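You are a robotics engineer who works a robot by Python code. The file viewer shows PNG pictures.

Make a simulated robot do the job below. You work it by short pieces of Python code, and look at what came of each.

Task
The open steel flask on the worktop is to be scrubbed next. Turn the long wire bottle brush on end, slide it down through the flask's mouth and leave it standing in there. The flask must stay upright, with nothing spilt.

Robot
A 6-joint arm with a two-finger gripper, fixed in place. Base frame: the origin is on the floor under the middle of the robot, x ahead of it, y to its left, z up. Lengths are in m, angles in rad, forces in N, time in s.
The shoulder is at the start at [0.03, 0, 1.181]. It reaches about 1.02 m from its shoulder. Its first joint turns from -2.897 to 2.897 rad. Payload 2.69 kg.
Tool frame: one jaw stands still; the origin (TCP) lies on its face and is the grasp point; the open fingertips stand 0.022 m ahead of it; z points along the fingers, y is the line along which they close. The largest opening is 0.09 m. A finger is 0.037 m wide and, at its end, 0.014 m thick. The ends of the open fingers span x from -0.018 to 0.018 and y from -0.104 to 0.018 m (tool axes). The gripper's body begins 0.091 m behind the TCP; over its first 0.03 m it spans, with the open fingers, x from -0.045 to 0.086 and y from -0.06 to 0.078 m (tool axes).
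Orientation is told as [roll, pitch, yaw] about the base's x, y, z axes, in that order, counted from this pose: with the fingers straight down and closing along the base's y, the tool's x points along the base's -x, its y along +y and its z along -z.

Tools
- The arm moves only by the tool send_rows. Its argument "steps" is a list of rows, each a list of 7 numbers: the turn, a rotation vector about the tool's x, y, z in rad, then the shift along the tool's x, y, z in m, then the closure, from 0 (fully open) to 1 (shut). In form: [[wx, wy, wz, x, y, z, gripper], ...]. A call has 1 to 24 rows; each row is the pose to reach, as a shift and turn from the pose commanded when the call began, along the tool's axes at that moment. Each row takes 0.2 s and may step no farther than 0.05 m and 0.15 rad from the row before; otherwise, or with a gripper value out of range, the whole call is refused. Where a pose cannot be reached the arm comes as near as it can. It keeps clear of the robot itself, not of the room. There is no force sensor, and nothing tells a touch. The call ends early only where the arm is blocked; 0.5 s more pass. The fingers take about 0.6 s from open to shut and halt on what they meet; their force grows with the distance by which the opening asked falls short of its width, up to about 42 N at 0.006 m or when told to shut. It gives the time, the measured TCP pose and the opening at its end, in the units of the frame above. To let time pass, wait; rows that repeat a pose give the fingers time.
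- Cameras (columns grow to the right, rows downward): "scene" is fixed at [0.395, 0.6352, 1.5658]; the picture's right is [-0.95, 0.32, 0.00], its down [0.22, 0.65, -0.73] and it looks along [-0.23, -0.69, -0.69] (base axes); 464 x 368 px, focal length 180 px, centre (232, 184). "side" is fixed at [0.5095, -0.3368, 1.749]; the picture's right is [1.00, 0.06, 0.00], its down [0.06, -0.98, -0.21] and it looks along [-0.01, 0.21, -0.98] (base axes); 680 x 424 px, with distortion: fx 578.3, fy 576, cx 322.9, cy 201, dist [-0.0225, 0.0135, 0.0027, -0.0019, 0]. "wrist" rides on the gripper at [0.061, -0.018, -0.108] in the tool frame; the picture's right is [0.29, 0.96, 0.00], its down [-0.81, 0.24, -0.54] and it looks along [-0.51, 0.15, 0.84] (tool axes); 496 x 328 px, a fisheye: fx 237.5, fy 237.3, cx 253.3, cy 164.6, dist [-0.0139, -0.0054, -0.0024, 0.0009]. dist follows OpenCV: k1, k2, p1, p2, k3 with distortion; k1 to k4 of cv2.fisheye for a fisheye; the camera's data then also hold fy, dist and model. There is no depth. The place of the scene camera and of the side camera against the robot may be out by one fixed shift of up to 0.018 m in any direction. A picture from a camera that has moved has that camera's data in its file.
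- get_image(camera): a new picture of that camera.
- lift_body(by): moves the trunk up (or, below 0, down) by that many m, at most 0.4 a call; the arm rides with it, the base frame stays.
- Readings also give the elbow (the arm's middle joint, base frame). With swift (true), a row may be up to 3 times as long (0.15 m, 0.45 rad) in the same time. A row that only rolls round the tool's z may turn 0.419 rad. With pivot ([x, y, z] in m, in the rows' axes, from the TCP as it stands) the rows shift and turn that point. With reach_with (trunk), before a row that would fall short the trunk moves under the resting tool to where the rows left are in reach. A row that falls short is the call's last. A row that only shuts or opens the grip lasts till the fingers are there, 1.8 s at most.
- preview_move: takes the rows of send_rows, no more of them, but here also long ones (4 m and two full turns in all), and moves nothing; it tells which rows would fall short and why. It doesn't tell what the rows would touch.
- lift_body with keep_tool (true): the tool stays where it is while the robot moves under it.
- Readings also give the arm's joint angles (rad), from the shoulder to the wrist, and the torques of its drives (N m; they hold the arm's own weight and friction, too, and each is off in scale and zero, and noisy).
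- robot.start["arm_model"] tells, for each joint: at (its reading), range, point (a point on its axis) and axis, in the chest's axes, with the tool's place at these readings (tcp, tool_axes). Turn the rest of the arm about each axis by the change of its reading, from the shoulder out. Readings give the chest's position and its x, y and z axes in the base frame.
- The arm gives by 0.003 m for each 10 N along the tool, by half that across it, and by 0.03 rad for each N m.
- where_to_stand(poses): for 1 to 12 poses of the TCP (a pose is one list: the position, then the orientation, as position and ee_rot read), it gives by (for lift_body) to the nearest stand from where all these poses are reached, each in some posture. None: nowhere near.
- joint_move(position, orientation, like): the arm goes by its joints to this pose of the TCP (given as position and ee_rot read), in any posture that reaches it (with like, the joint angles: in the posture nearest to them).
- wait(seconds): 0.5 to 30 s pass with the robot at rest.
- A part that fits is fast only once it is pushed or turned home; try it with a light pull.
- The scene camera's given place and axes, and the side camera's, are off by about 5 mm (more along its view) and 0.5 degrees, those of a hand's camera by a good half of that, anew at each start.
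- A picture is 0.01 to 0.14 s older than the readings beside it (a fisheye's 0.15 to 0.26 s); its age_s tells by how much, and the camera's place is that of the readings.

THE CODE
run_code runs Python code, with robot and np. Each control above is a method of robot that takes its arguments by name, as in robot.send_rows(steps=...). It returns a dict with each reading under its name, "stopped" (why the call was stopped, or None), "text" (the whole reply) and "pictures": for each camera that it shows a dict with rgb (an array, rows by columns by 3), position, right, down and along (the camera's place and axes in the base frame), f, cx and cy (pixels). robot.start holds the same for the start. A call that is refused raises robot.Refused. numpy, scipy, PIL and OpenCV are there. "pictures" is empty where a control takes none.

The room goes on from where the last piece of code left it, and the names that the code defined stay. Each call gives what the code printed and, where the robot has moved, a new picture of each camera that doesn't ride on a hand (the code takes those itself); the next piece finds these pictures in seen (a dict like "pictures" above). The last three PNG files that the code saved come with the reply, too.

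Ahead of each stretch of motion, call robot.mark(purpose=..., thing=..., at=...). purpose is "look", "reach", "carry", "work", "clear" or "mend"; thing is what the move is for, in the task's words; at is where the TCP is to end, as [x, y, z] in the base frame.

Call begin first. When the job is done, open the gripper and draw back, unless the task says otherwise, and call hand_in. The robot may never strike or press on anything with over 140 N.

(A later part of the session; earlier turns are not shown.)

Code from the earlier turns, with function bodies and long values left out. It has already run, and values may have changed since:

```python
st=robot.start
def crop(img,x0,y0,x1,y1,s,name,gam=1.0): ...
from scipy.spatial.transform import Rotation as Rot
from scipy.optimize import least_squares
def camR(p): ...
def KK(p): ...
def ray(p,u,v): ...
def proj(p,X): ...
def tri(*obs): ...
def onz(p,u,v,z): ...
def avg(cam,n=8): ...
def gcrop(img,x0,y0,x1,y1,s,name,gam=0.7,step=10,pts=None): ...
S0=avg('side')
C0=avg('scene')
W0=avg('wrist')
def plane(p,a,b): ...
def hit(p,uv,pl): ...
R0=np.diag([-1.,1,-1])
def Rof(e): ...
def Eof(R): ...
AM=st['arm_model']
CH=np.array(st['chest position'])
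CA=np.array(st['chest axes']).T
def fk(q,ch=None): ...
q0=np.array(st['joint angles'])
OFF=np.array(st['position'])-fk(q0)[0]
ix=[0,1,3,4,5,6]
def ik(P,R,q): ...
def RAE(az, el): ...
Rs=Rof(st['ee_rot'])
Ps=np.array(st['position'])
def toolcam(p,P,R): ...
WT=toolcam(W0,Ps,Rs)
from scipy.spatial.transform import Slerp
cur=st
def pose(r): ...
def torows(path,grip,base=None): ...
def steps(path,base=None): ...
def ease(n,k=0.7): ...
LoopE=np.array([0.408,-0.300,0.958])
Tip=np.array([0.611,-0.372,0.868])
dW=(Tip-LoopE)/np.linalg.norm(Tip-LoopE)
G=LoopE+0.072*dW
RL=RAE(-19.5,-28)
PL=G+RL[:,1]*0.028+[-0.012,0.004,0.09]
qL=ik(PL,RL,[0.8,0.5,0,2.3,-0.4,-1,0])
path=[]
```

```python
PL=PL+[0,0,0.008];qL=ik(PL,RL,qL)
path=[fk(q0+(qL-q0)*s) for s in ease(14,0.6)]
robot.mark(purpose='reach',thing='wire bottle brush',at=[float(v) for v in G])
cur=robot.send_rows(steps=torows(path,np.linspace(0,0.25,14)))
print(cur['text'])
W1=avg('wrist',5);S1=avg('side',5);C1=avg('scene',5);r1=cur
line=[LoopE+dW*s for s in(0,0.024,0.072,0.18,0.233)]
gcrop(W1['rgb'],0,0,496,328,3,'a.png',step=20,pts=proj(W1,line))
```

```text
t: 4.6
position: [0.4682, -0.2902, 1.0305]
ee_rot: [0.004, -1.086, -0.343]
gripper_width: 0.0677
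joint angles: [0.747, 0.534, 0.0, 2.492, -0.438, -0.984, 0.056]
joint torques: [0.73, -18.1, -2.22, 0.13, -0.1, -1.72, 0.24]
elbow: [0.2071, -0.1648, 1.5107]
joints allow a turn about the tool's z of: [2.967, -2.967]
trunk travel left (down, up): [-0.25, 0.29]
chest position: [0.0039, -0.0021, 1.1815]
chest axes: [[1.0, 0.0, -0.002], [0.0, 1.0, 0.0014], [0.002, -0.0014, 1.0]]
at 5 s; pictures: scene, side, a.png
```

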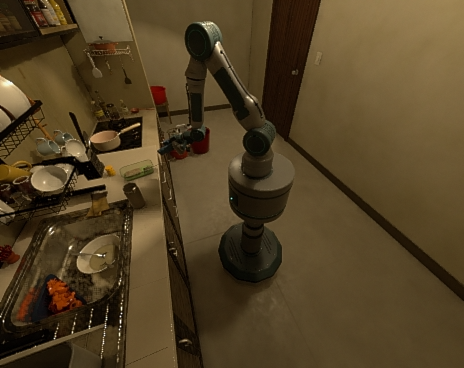

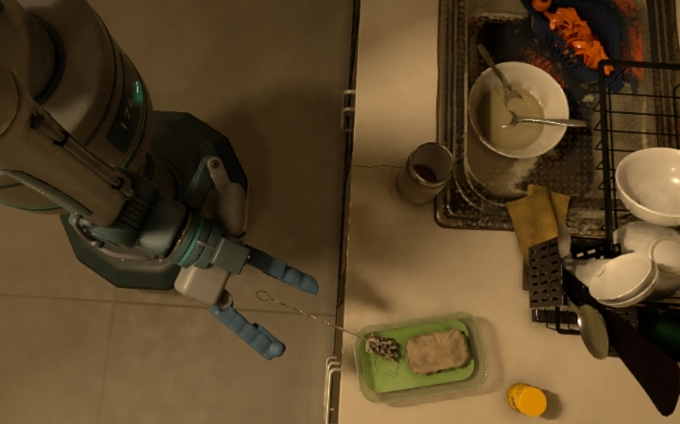

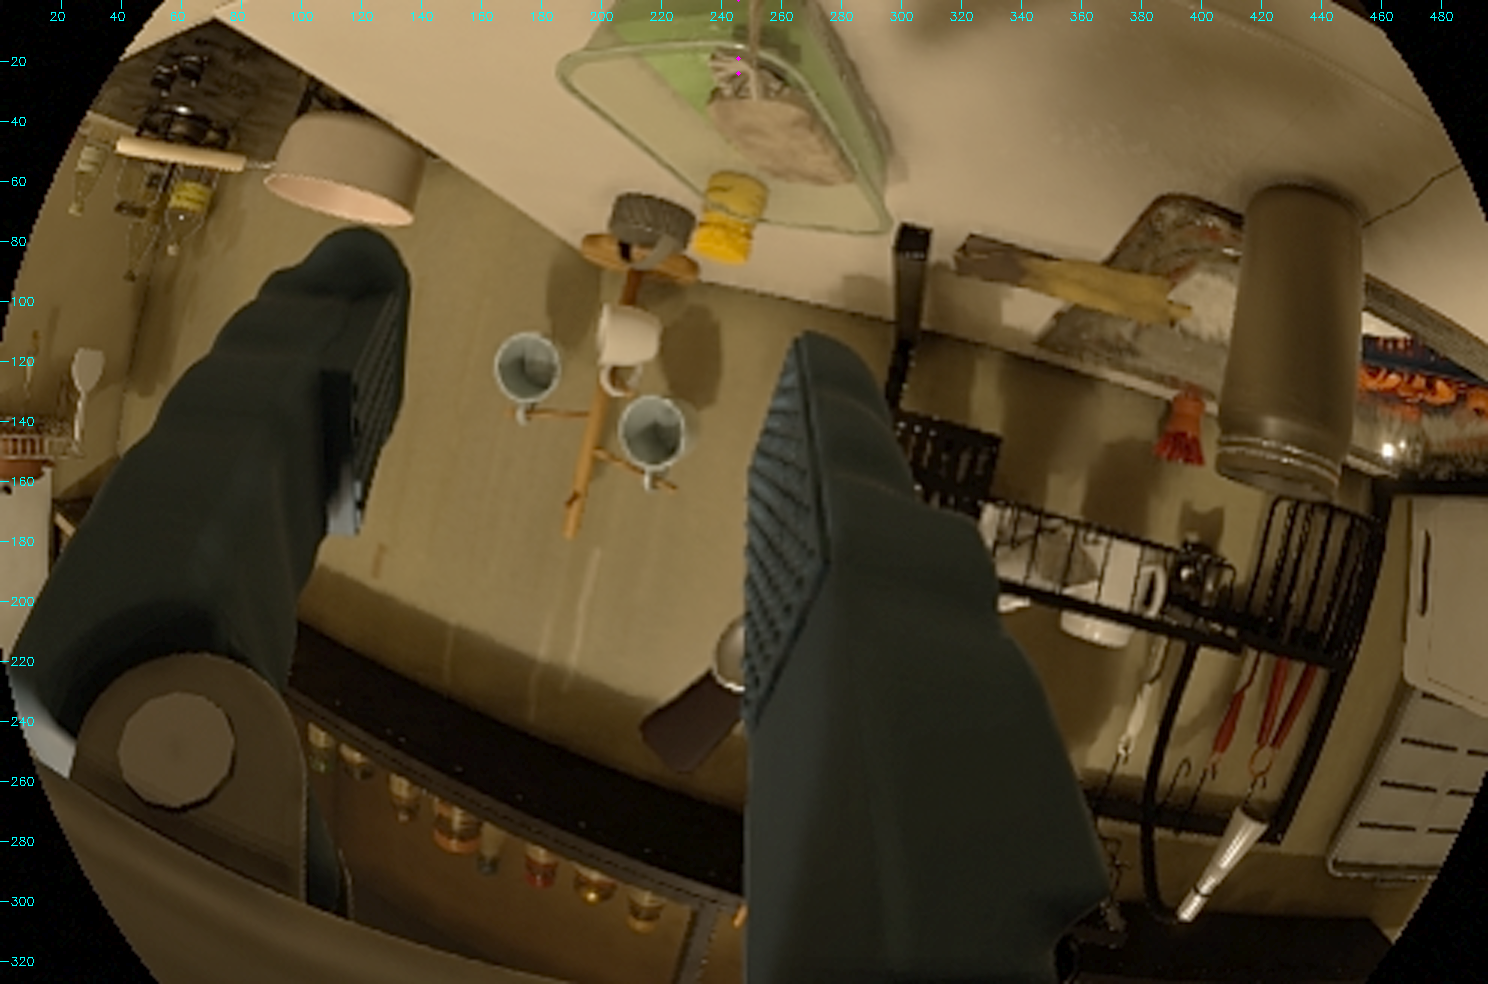

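```python
P1,R1=pose(r1)
def tp(P,R,v): return P+np.atleast_2d(v)@R.T
gcrop(W1['rgb'],180,0,310,95,9,'a.png',pts=proj(W1,line))
gcrop(S1['rgb'],200,235,340,370,8,'b.png',pts=proj(S1,tp(P1,R1,[[0,0,0],[0,0,0.022],[-.018,0,0.022],[-.018,0,-0.04],[0,-0.0677,0.022],[0.061,-0.018,-0.108]])))
gcrop(W1['rgb'],385,50,475,180,8,'c.png')
```

```text
at 5 s; pictures: a.png, b.png, c.png
```

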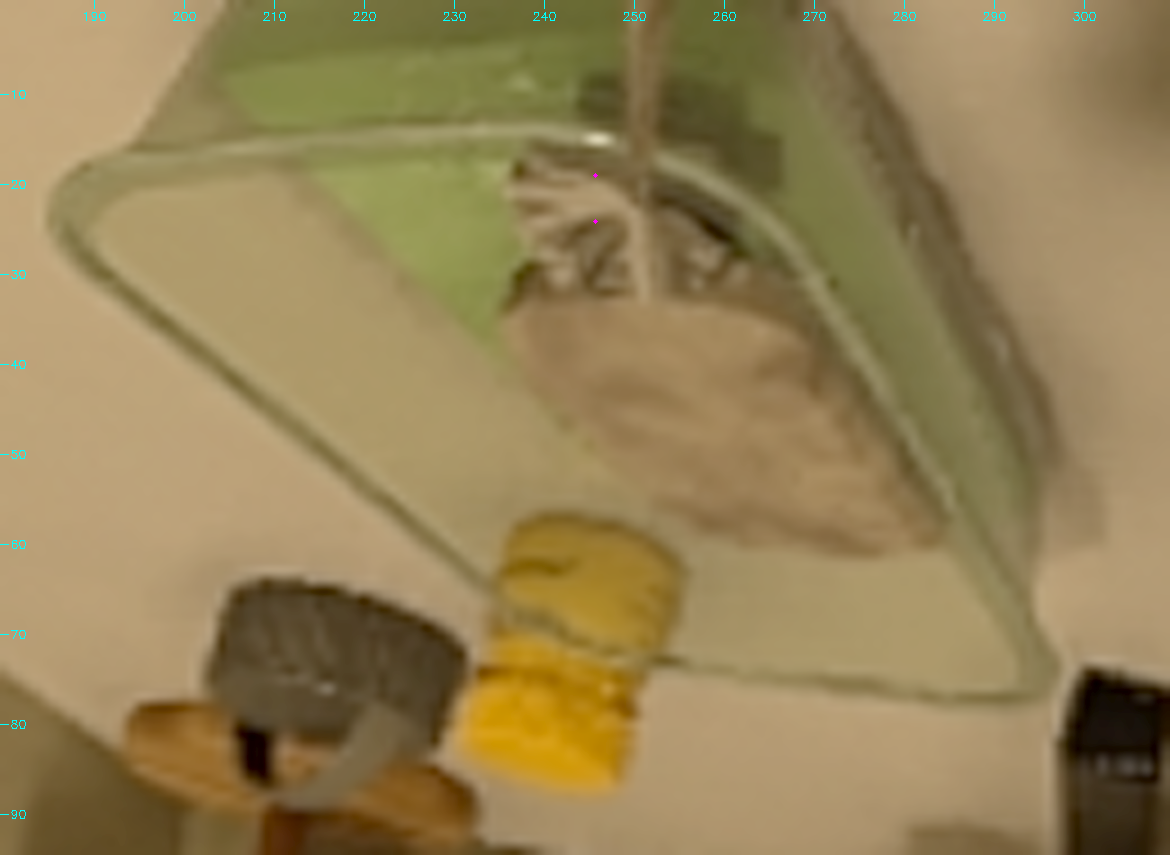

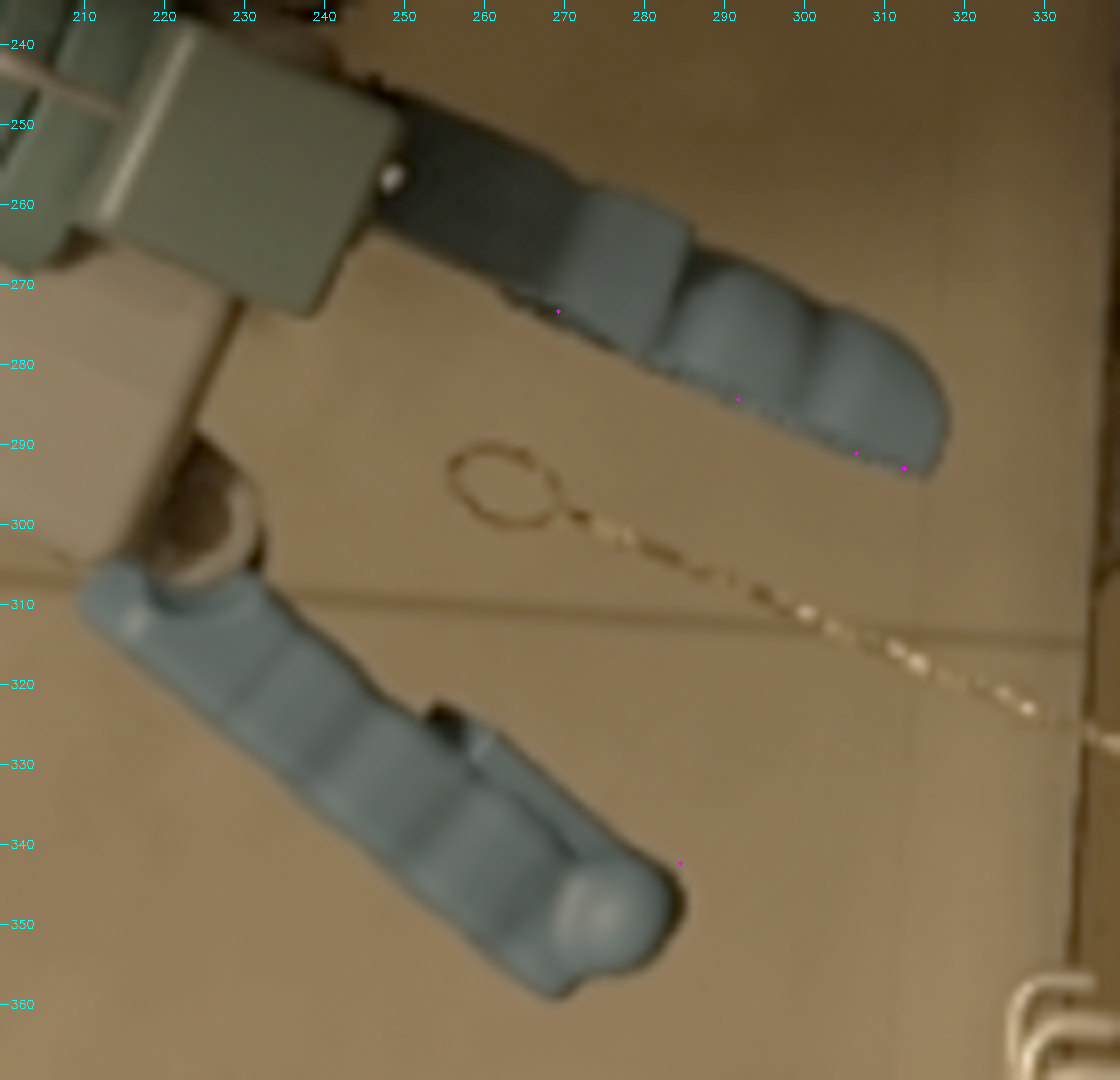

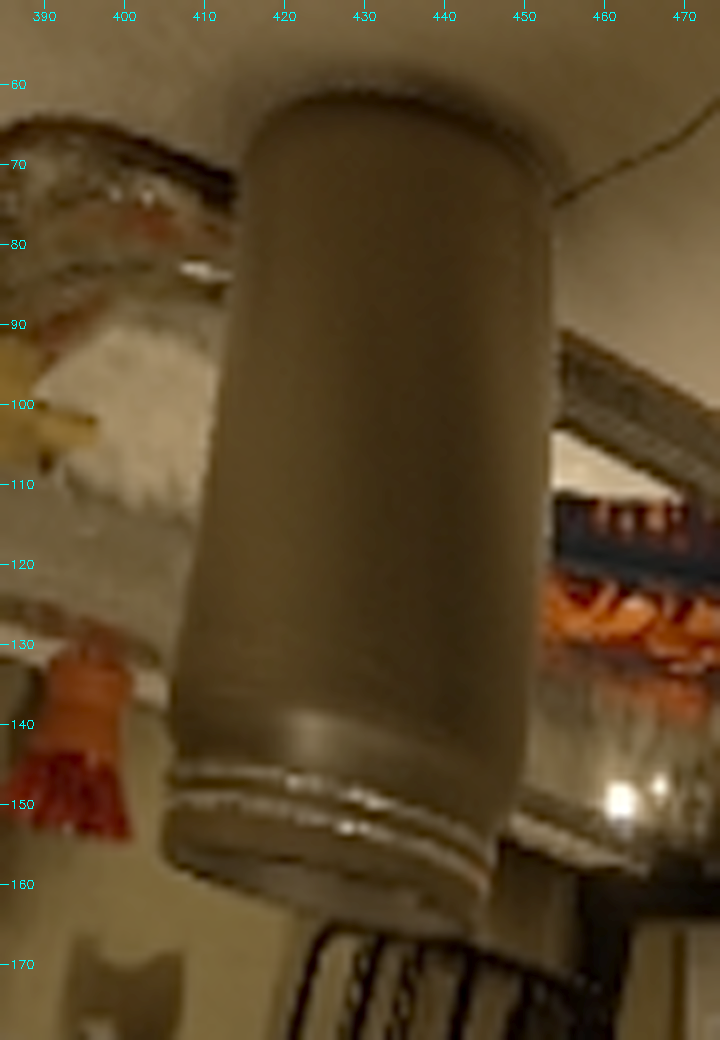

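```python
print('mouth',tri((S0,431.5,163),(W1,425,160.3)))
print('base',tri((S0,419,183),(W1,434,71)))
print('yellow top',tri((S0,532.5,401),(W1,239.5,82.5),(W0,190,284)))
print('bristle start',tri((S0,367,340.5),(W1,250.5,22)))
# bundle: side 6dof, scene 6dof, wrist 6dof (in tool)
def adj(p,x):
    q=dict(p);Rr=Rot.from_rotvec(x[3:6]).as_matrix();q['position']=np.array(p['position'])+x[:3]
    for k in('right','down','along'): q[k]=Rr@p[k]
    return q
def adjw(p,x,R): return adj(p,np.r_[R@x[:3],R@x[3:6]])
Rw={'W0':Rs,'W1':R1};cams={'S':S0,'C':C0,'W0':W0,'W1':W1}
feats={'mouth':{'S':(431.5,163),'C':(129.8,187.3),'W1':(425,160.3)},
'yellow':{'S':(532.5,401),'C':(109,168),'W0':(190,284),'W1':(239.5,82.5)},
'sponge':{'S':(438,352),'C':(132,171),'W0':(219,257),'W1':(259,46)},
'b0':{'S':(367,340.5),'W1':(250.5,22),'W0':(229.5,240),'C':(149.5,166.7)},
'loop':{'S':(255.5,293),'C':(174.6,158)}}
known=[('S',(316,294),tp(P1,R1,[-.016,0,0.021])[0]),('S',(84,373),tp(Ps,Rs,[-.016,0,0.021])[0]),('C',(198.7,123),tp(Ps,Rs,[0,0.010,0.022])[0])]
def getcams(x):
    return {k:(adj(c,x[0:6]) if k=='S' else adj(c,x[6:12]) if k=='C' else adjw(c,x[12:18],Rw[k])) for k,c in cams.items()}
def bundle():
    names=list(feats);X0=[tri(*[(cams[c],*uv) for c,uv in feats[n].items()])[0] for n in names]
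    def f(x):
        cs=getcams(x);r=[]
        for i,n in enumerate(names):
            for c,uv in feats[n].items(): r+=list((proj(cs[c],x[21+3*i:24+3*i])[0]-uv)/(0.7 if c=='C' else 1.0))
        for c,uv,X in known: r+=list((proj(cs[c],X)[0]-uv)/(0.7 if c=='C' else 1.5))
        r+=list((x[0:3]-x[18:21])/.005)+list(x[3:6]/.007)+list((x[6:9]-x[18:21])/.005)+list(x[9:12]/.007)+list(x[12:15]/.003)+list(x[15:18]/.005)+list(x[18:21]/.01)
        return np.array(r)
    s=least_squares(f,np.r_[np.zeros(21),np.ravel(X0)],x_scale=0.01)
    print(s.x[:21].reshape(-1,3));print(s.fun.round(1))
    out={n:s.x[21+3*i:24+3*i] for i,n in enumerate(names)};print(out)
    return s.x,out
xb,F=bundle();cs=getcams(xb)
plW=plane(cs['W0'],(229.5,240),(246,234));plC=plane(cs['C'],(153,166),(168.5,160))
for uv in [(256,293),(271,299),(314.5,317.5),(341,328),(355,334.5),(366,340),(396,354)]:
    print(uv,hit(cs['S'],uv,plC),hit(cs['S'],uv,plW))
```

```text
mouth (array([ 0.643 , -0.1015,  0.9776]), [np.float64(0.0065), np.float64(0.0065)])
base (array([ 0.6491, -0.0974,  0.8394]), [np.float64(0.0044), np.float64(0.0044)])
yellow top (array([ 0.8107, -0.4228,  0.8986]), [np.float64(0.0002), np.float64(0.0033), np.float64(0.0034)])
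bristle start (array([ 0.5752, -0.354 ,  0.8853]), [np.float64(0.0008), np.float64(0.0008)])
[[-0.0067 -0.0001  0.0116]
 [ 0.0008 -0.0001  0.0031]
 [-0.0127  0.0022  0.0114]
 [ 0.0028 -0.0003 -0.0073]
 [-0.0009 -0.0012  0.0055]
 [-0.0005  0.0027 -0.0012]
 [-0.0086  0.001   0.0102]]
[-0.2 -0.8 -0.4 -1.1 -0.3 -0.6 -0.6  0.2 -1.5 -0.6 -0.5 -0.5  0.8  0.2 -0.5  0.6  0.8  1.6 -1.1 -0.   0.8  0.9  0.9 -0.3 -1.1 -0.   1.6 -0.5  0.4
  0.3  0.4 -0.   1.  -0.4  0.5 -0.1 -0.3  0.6  0.5  0.4  0.4 -0.2  0.3  0.1 -0.   0.4 -0.8  0.3  0.2  0.4 -0.  -1.  -0.3 -0.4  1.8 -0.1  0.5 -0.2
 -0.9  0.1  1. ]
{'mouth': array([ 0.6406, -0.1014,  0.9761]), 'yellow': array([ 0.809 , -0.4232,  0.8943]), 'sponge': array([ 0.677 , -0.3652,  0.8678]), 'b0': array([ 0.5703, -0.3536,  0.8888]), 'loop': array([ 0.4082, -0.2991,  0.9562])}
(256, 293) [ 0.4086 -0.2992  0.9583] [ 0.4089 -0.2994  0.9614]
(271, 299) [ 0.429  -0.3057  0.9495] [ 0.4292 -0.3058  0.9519]
(314.5, 317.5) [ 0.4904 -0.3265  0.9223] [ 0.4904 -0.3265  0.9244]
(341, 328) [ 0.5294 -0.3386  0.9056] [ 0.5294 -0.3386  0.9061]
(355, 334.5) [ 0.5506 -0.3466  0.8957] [ 0.5505 -0.3465  0.8971]
(366, 340) [ 0.5676 -0.3535  0.8874] [ 0.5674 -0.3534  0.8904]
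(396, 354) [ 0.6153 -0.3714  0.8651] [ 0.6146 -0.3712  0.8705]
at 5 s; pictures: none, as the robot has not moved
```

```python
LoopE=np.array([0.4088,-0.2993,0.9592]);Tip=np.array([0.615,-0.3713,0.867])
Lb=np.linalg.norm(Tip-LoopE);dW=(Tip-LoopE)/Lb;az=np.degrees(np.arctan2(dW[1],dW[0]));print(Lb,az,np.degrees(np.arcsin(dW[2])))
RG=RAE(az,2);X=LoopE+0.068*dW;G=X-RG[:,2]*0.006+RG[:,1]*0.002
P2=G+RG[:,1]*0.012+[0,0,0.003]
def lin(Pa,Ra,Pb,Rb,ss,rs=None):
    sl=Slerp([0,1],Rot.from_matrix([Ra,Rb]));rs=ss if rs is None else rs
    return [(Pa+(Pb-Pa)*s,sl(min(1,max(0,r))).as_matrix()) for s,r in zip(ss,rs)]
Pa,Ra=pose(cur);ss=ease(8,0.7)
path=lin(Pa,Ra,P2,RG,ss)
for p,r in path: print(p,'loop in tool',r.T@(LoopE-p))
print(steps(path),ik(P2,RG,cur['joint angles']))
rows=torows(path,np.linspace(0.28,0.55,8))
pv=robot.preview_move(steps=rows);print(pv['text'])
if 'every row' in pv['text']:
    robot.mark(purpose='reach',thing='wire bottle brush',at=[float(v) for v in G])
    cur=robot.send_rows(steps=rows);print(cur['text'])
    W2=avg('wrist',5);S2=avg('side',5);C2=avg('scene',5);r2=cur;P2,R2=pose(r2)
    line=[LoopE+dW*s for s in(0,0.024,0.068,0.1,0.18,0.233)]
    gcrop(W2['rgb'],0,0,496,328,3,'a.png',step=20,pts=proj(adjw(W2,xb[12:18],R2),line))
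    gcrop(S2['rgb'],200,250,410,380,6,'b.png',pts=proj(adj(S2,xb[:6]),tp(P2,R2,[[0,0,0],[0,0,0.022]])))
```

```text
0.23707230964412526 -19.247953389608476 -22.886747987349064
[ 0.4681 -0.2912  1.0241] loop in tool [ 0.0815 -0.0275 -0.0198]
[ 0.468  -0.2929  1.013 ] loop in tool [ 0.0701 -0.0258 -0.0293]
[ 0.4678 -0.2951  0.9988] loop in tool [ 0.0543 -0.0236 -0.0395]
[ 0.4675 -0.2975  0.983 ] loop in tool [ 0.0354 -0.0212 -0.0481]
[ 0.4673 -0.2999  0.9673] loop in tool [ 0.0156 -0.0188 -0.0538]
[ 0.4671 -0.3021  0.9531] loop in tool [-0.0027 -0.0166 -0.0563]
[ 0.467  -0.3038  0.942 ] loop in tool [-0.0172 -0.015  -0.0564]
[ 0.4669 -0.3048  0.9355] loop in tool [-0.0256 -0.014  -0.0558]
(np.float64(0.015949719806311873), 0.08628018887701823) [ 0.8113  1.1853  0.      2.2827 -0.5037 -1.8944 -0.1554]
every row is in reach
t: 6.6
position: [0.4667, -0.3039, 0.9351]
ee_rot: [-3.121, -1.538, 2.785]
gripper_width: 0.0402
joint angles: [0.819, 1.187, 0.0, 2.285, -0.511, -1.899, -0.162]
joint torques: [1.32, -22.85, -2.0, 3.64, -0.53, -1.9, 0.25]
elbow: [0.2988, -0.2851, 1.2973]
joints allow a turn about the tool's z of: [1.222, -2.793]
trunk travel left (down, up): [-0.25, 0.29]
chest position: [0.0027, -0.0027, 1.1813]
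chest axes: [[1.0, 0.0, -0.0026], [0.0, 1.0, 0.0022], [0.0026, -0.0022, 1.0]]
at 7 s; pictures: scene, side, a.png, b.png
```

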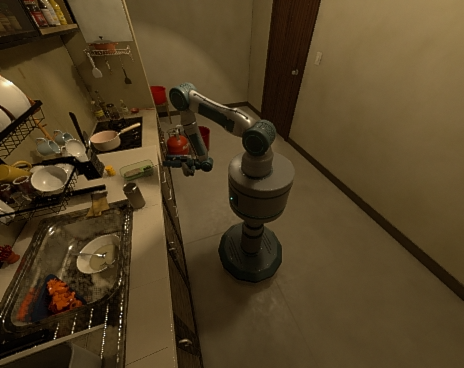

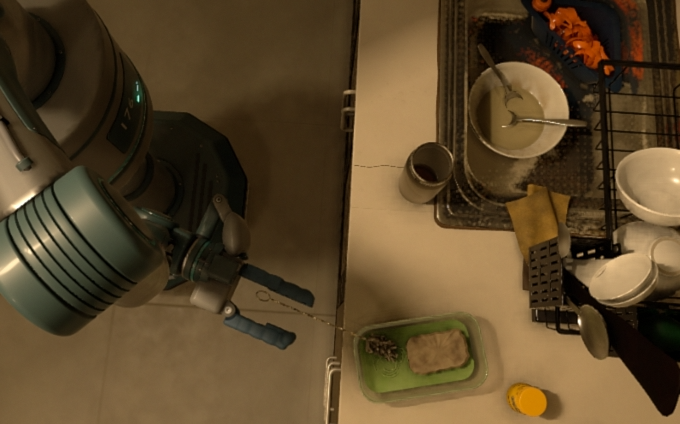

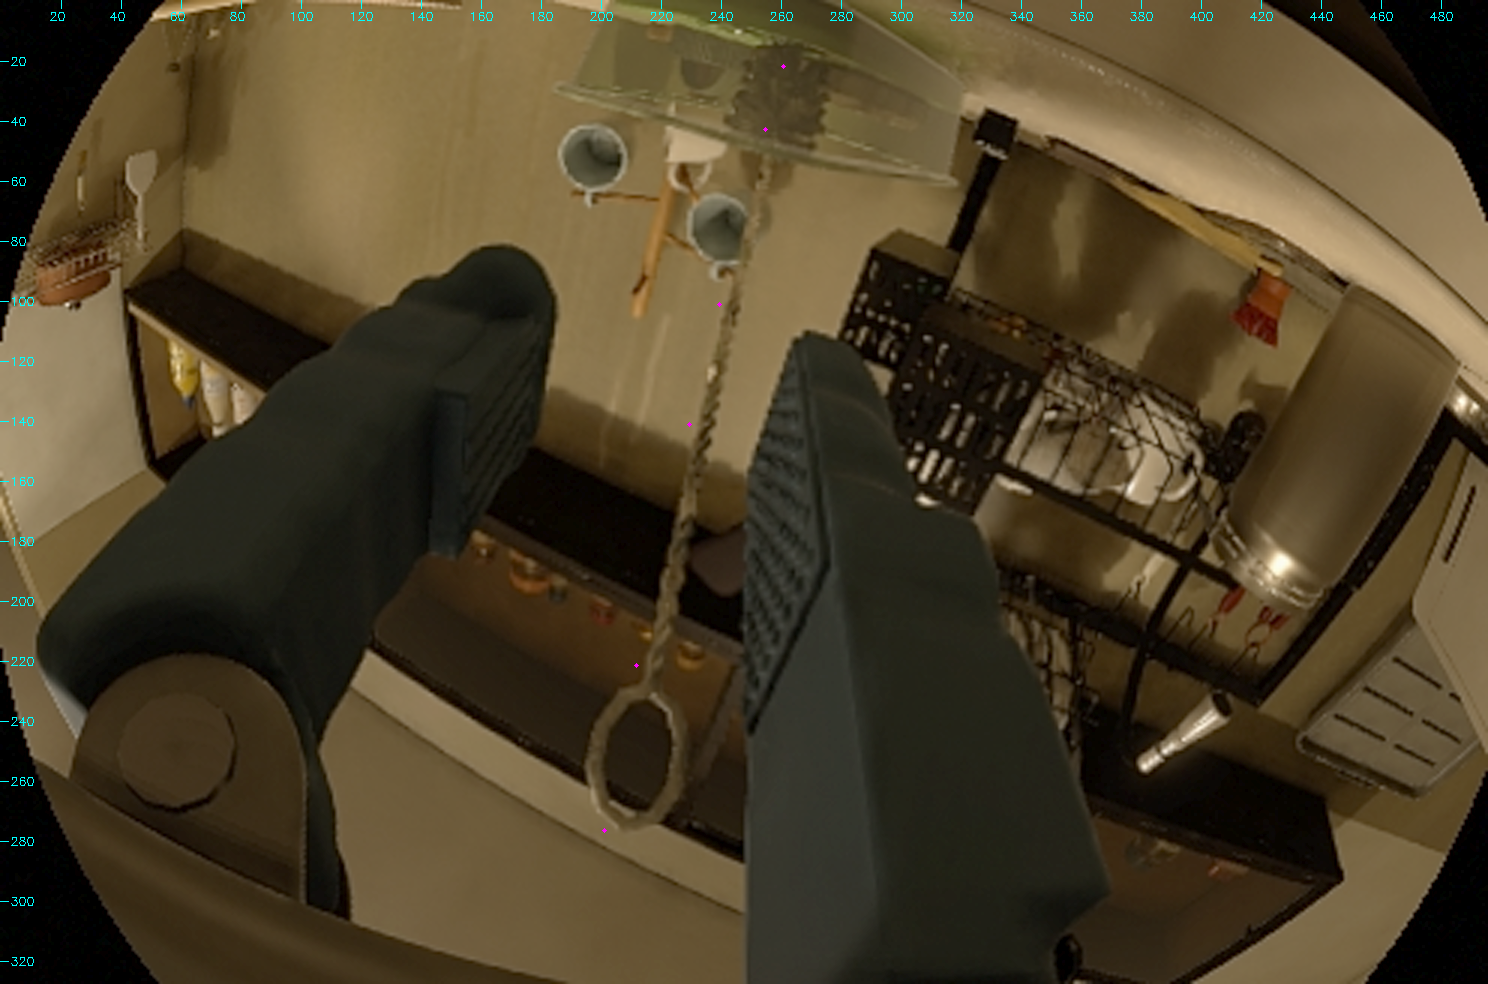

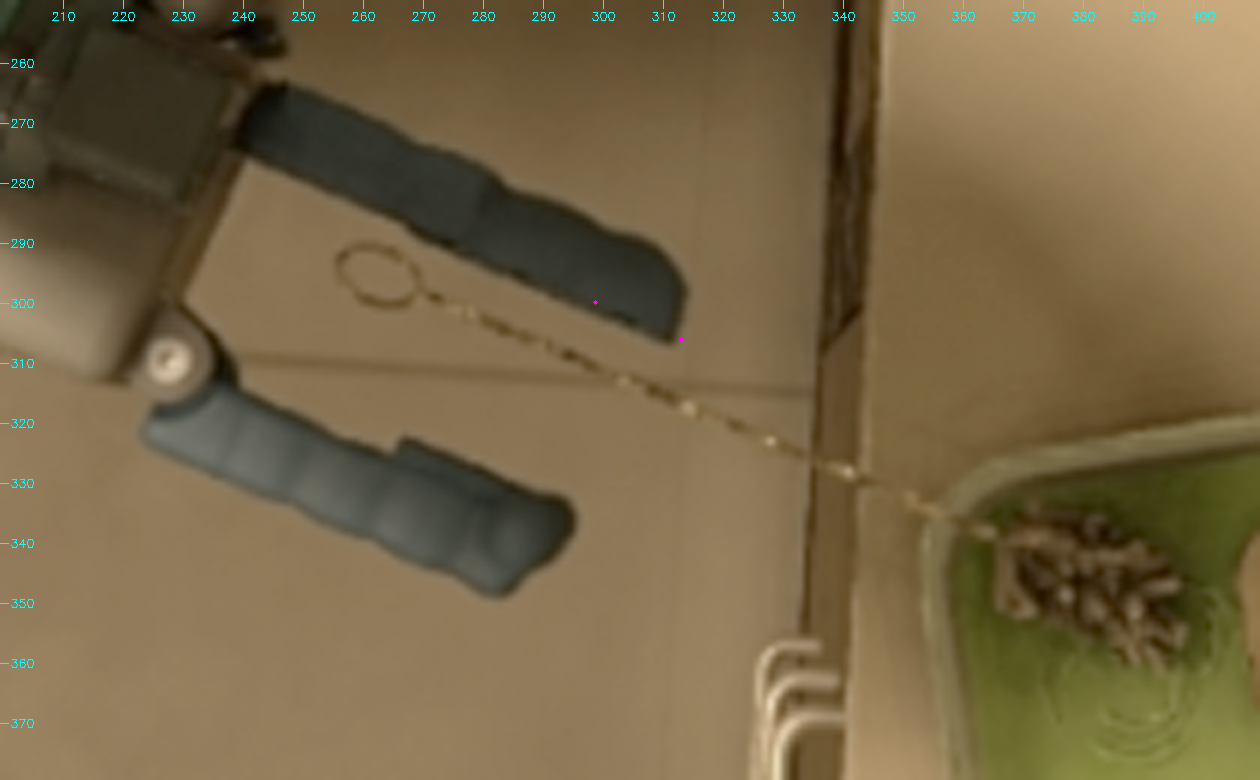

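```python
cams['W2']=W2;Rw['W2']=R2
feats['loop']['W2']=(208.5,274.5);feats['loop']['S']=(255.7,293)
feats['neck']={'S':(269.7,298.2),'W2':(216,229.5)}
feats['mouth']['W2']=(418.5,193.5)
feats['b0']['W2']=(257,42)
known.append(('S',(311.7,306.8),tp(P2,R2,[0,0,0.021])[0]))
xb,F=bundle();cs=getcams(xb)
for n in('loop','neck','b0'): print(n,R2.T@(F[n]-P2))
a,b=R2.T@(F['neck']-P2),R2.T@(F['b0']-P2);print('at z=0',a+(b-a)*(-a[2]/(b[2]-a[2])))
gcrop(W2['rgb'],130,60,300,290,4,'a.png',gam=0.5,step=20,pts=proj(cs['W2'],tp(P2,R2,[[x,0,z] for x in(-.018,0,.018) for z in(-.045,0,.021)])))
gcrop(W2['rgb'],390,80,496,215,7,'b.png',pts=proj(cs['W2'],[F['mouth']+0.029*np.array([np.cos(t),np.sin(t),0]) for t in np.linspace(0,6.28,16)]))
```

```text
[[-0.0068 -0.0001  0.0107]
 [ 0.0016 -0.0001  0.0034]
 [-0.013   0.0005  0.0111]
 [ 0.0031 -0.0009 -0.0075]
 [-0.0014 -0.0022  0.0048]
 [-0.0041  0.0035 -0.0015]
 [-0.0088  0.0002  0.0097]]
[-0.8 -0.7 -0.3 -1.7 -1.   0.8  1.3 -1.2 -0.6  0.2 -1.5 -0.5 -0.4 -0.5  0.7  0.2 -0.5  0.7  0.8  1.7 -1.  -0.1  0.9  1.   0.9  0.2 -1.1 -0.2  1.5
 -0.8  0.4  0.4  0.3  0.4  0.6 -0.8  0.9 -0.1 -0.3 -0.1  0.1 -0.2 -0.1 -0.   0.5  0.2 -0.5  0.9  0.5  0.4  0.5 -0.3  0.4 -0.1  0.2  0.2 -0.   0.5
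 -0.8  0.1  0.3  0.4 -0.1 -1.1 -0.5 -0.7  1.6 -0.8  0.7 -0.3 -0.9  0.   1. ]
{'mouth': array([ 0.6389, -0.102 ,  0.9792]), 'yellow': array([ 0.8083, -0.4223,  0.8949]), 'sponge': array([ 0.6765, -0.3646,  0.8685]), 'b0': array([ 0.5702, -0.3536,  0.8889]), 'loop': array([ 0.4087, -0.2974,  0.9566]), 'neck': array([ 0.4273, -0.3039,  0.9519])}
loop [-0.0233 -0.013  -0.0562]
neck [-0.018  -0.013  -0.0366]
b0 [ 0.0499 -0.0127  0.1125]
at z=0 [-0.0013 -0.0129  0.    ]
at 7 s; pictures: a.png, b.png
```

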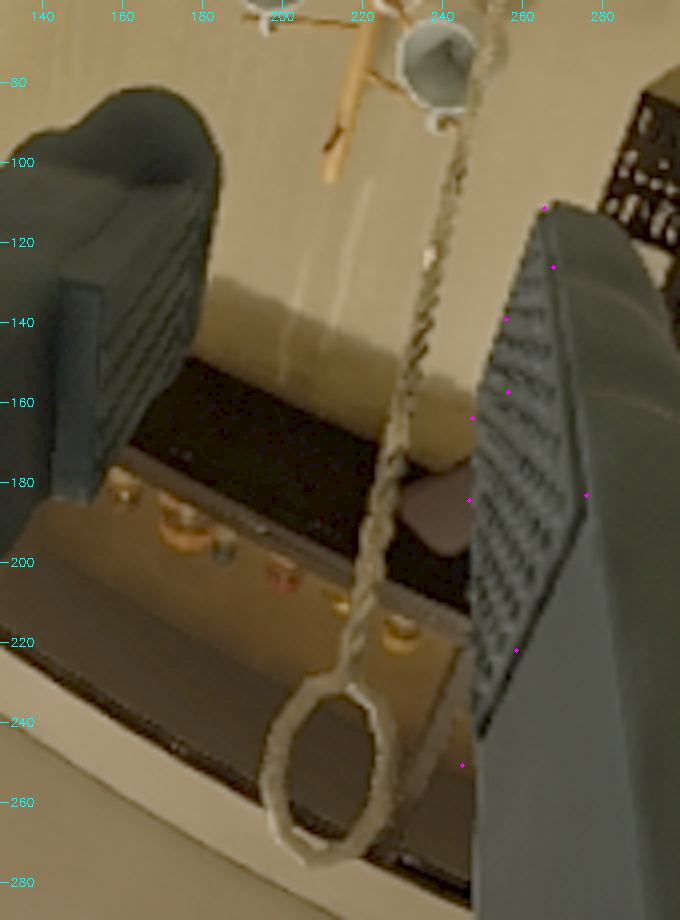

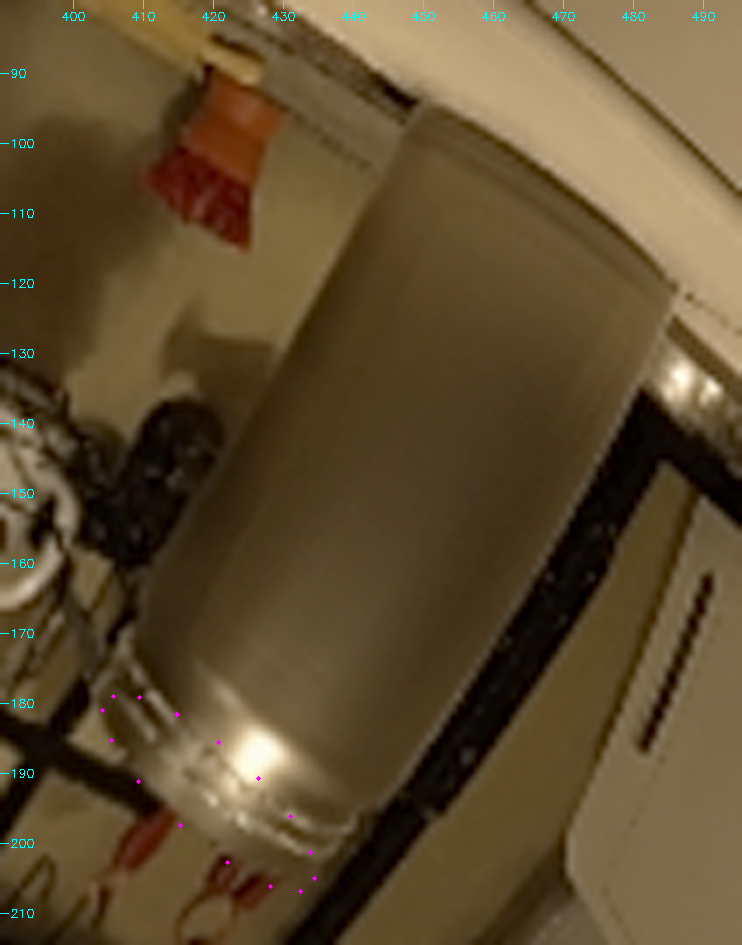

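```python
Pa,Ra=pose(cur)
G=Pa+dW*0.003-Ra[:,1]*0.0108+[0,0,-0.0012]
path=lin(Pa,Ra,G,Ra,[0.35,0.8,1,1,1,1])
robot.mark(purpose='reach',thing='wire bottle brush',at=[float(v) for v in G])
cur=robot.send_rows(steps=torows(path,[0.6,0.68,0.76,0.85,0.94,1.0]));print(cur['text'])
W3=avg('wrist',5);S3=avg('side',5);r3=cur;P3,R3=pose(r3)
gcrop(W3['rgb'],0,0,496,328,3,'a.png',gam=0.55,step=20)
gcrop(S3['rgb'],200,250,410,380,6,'b.png',pts=proj(adj(S3,xb[:6]),tp(P3,R3,[[0,0,0],[0,0,0.022]])))
```

```text
t: 8.4
position: [0.4641, -0.3155, 0.9337]
ee_rot: [3.072, -1.536, 2.876]
gripper_width: 0.004
joint angles: [0.845, 1.192, 0.0, 2.262, -0.538, -1.881, -0.157]
joint torques: [1.0, -24.1, -2.08, 3.83, -0.41, -1.98, 0.26]
elbow: [0.2874, -0.2937, 1.2915]
joints allow a turn about the tool's z of: [1.396, -2.793]
trunk travel left (down, up): [-0.25, 0.29]
chest position: [0.0025, -0.0027, 1.1813]
chest axes: [[1.0, 0.0, -0.0024], [0.0, 1.0, 0.0021], [0.0024, -0.0021, 1.0]]
at 8 s; pictures: scene, side, a.png, b.png
```

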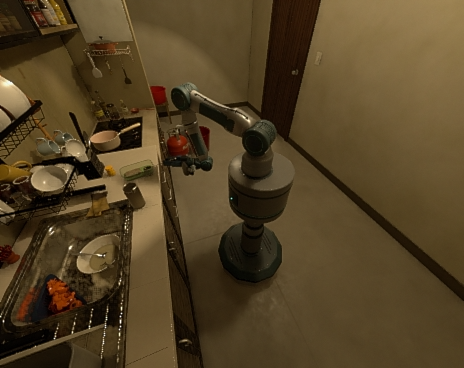

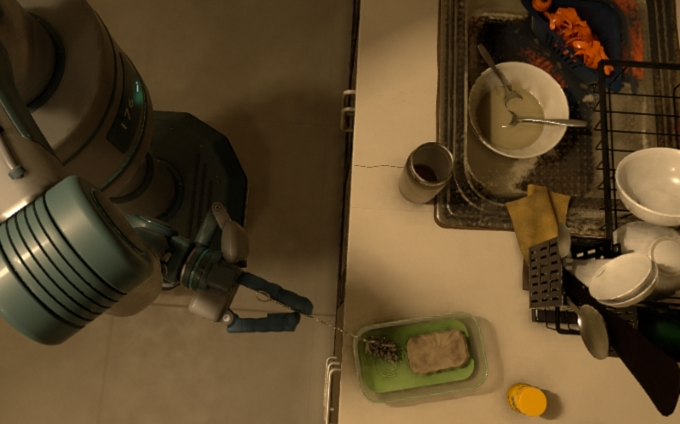

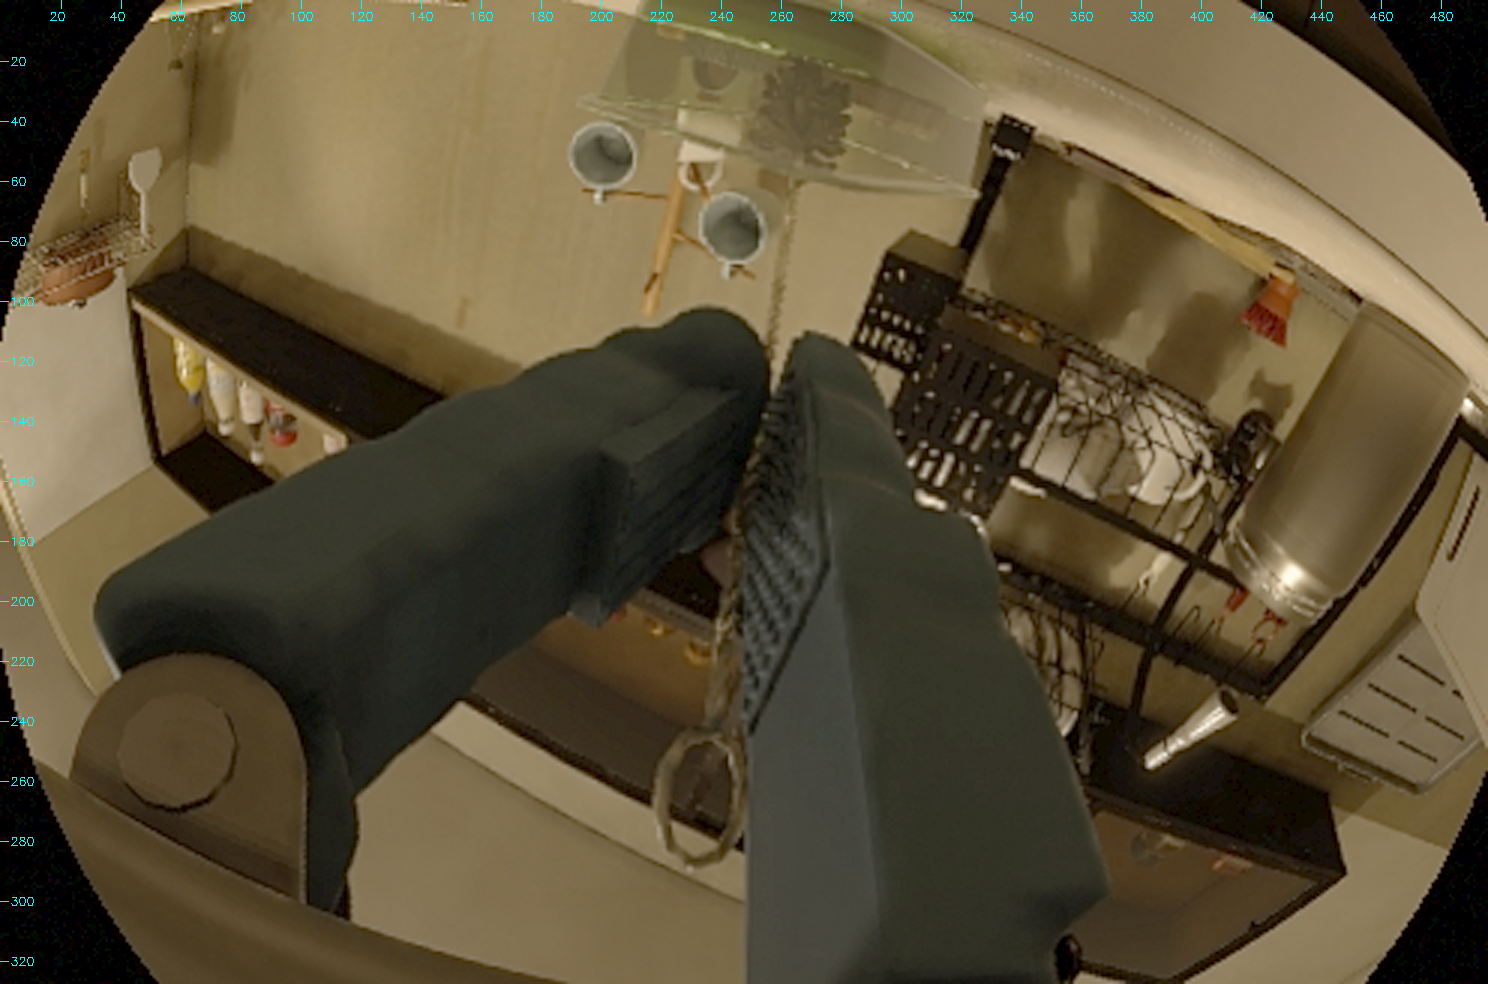

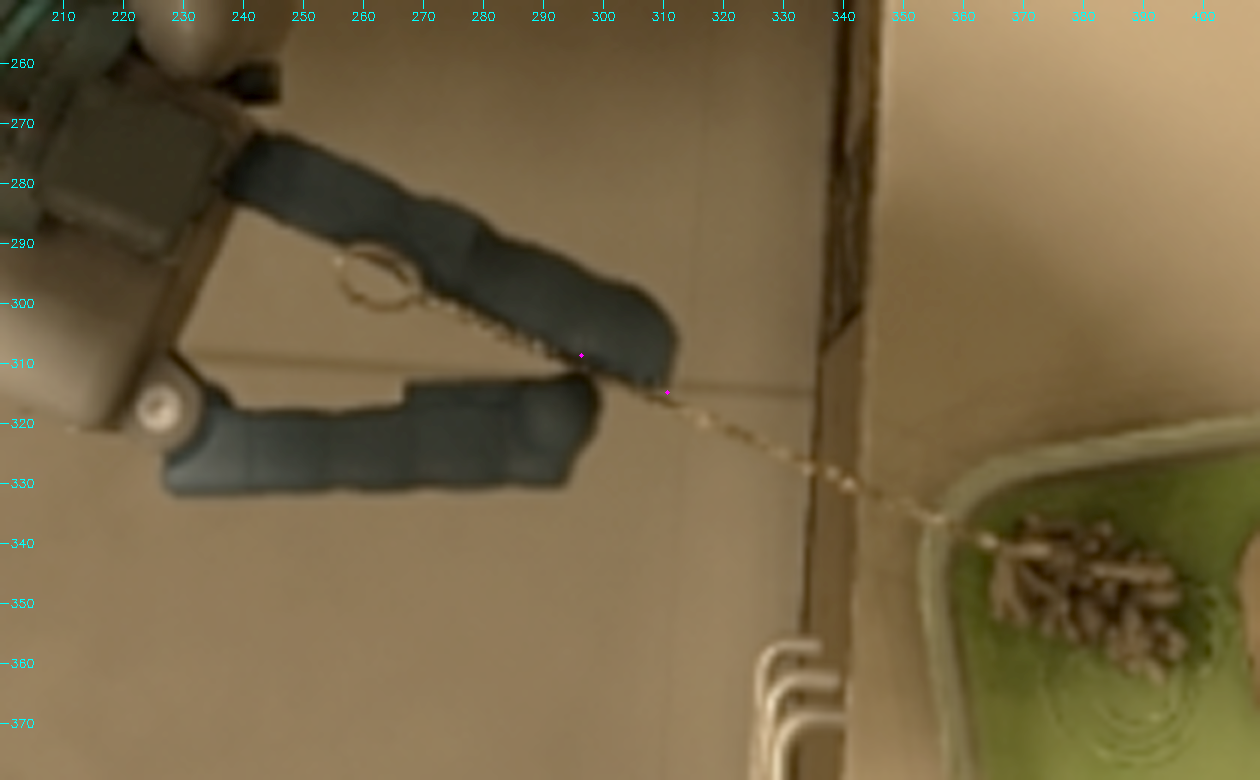

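```python
Pa,Ra=pose(cur)
P4=Pa+np.array([0.022,-0.002,0.115]);R4=RAE(az-1,-7)
ss=ease(7,0.7);path=lin(Pa,Ra,P4,R4,ss,ss**2)
tipT=R3.T@(Tip-P3);print(tipT)
for p,r in path: print(p,p+r@tipT)
rows=torows(path,1.0);pv=robot.preview_move(steps=rows);print(pv['text'])
if 'every row' in pv['text']:
    robot.mark(purpose='carry',thing='wire bottle brush',at=[0.64,-0.102,1.02])
    cur=robot.send_rows(steps=rows);print(cur['text'])
    W4=avg('wrist',5);S4=avg('side',5);C4=avg('scene',5);r4=cur;P4,R4=pose(r4)
    gcrop(W4['rgb'],0,0,496,328,3,'a.png',gam=0.55,step=20)
    gcrop(S4['rgb'],240,250,470,400,6,'b.png',pts=proj(adj(S4,xb[:6]),tp(P4,R4,[[0,0,0],[0,0,0.022],tipT])))
    gcrop(C4['rgb'],110,125,190,215,11,'c.png',pts=proj(adj(C4,xb[6:12]),tp(P4,R4,[[0,0,0],[0,0,0.022],tipT])))
```

```text
[ 0.0722 -0.0032  0.1584]
[ 0.4659 -0.3157  0.9431] [ 0.6167 -0.3715  0.8762]
[ 0.469  -0.3159  0.9595] [ 0.6194 -0.3717  0.8915]
[ 0.473  -0.3163  0.9802] [ 0.6221 -0.372   0.9094]
[ 0.4772 -0.3167  1.0022] [ 0.624  -0.3722  0.9267]
[ 0.4812 -0.3171  1.0229] [ 0.6248 -0.3722  0.9413]
[ 0.4843 -0.3173  1.0393] [ 0.6247 -0.3721  0.952 ]
[ 0.4861 -0.3175  1.0487] [ 0.6243 -0.3719  0.9577]
every row is in reach
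t: 10.3
position: [0.4881, -0.3163, 1.0496]
ee_rot: [-0.009, -1.444, -0.344]
gripper_width: 0.004
joint angles: [0.787, 0.737, 0.0, 2.433, -0.433, -1.473, -0.014]
joint torques: [0.86, -20.41, -2.26, 0.5, -0.21, -2.04, 0.23]
elbow: [0.2436, -0.2129, 1.4547]
joints allow a turn about the tool's z of: [2.967, -2.967]
trunk travel left (down, up): [-0.25, 0.29]
chest position: [0.0023, -0.0023, 1.1812]
chest axes: [[1.0, 0.0, -0.0022], [0.0, 1.0, 0.0018], [0.0022, -0.0018, 1.0]]
at 10 s; pictures: scene, side, a.png, b.png, c.png
```

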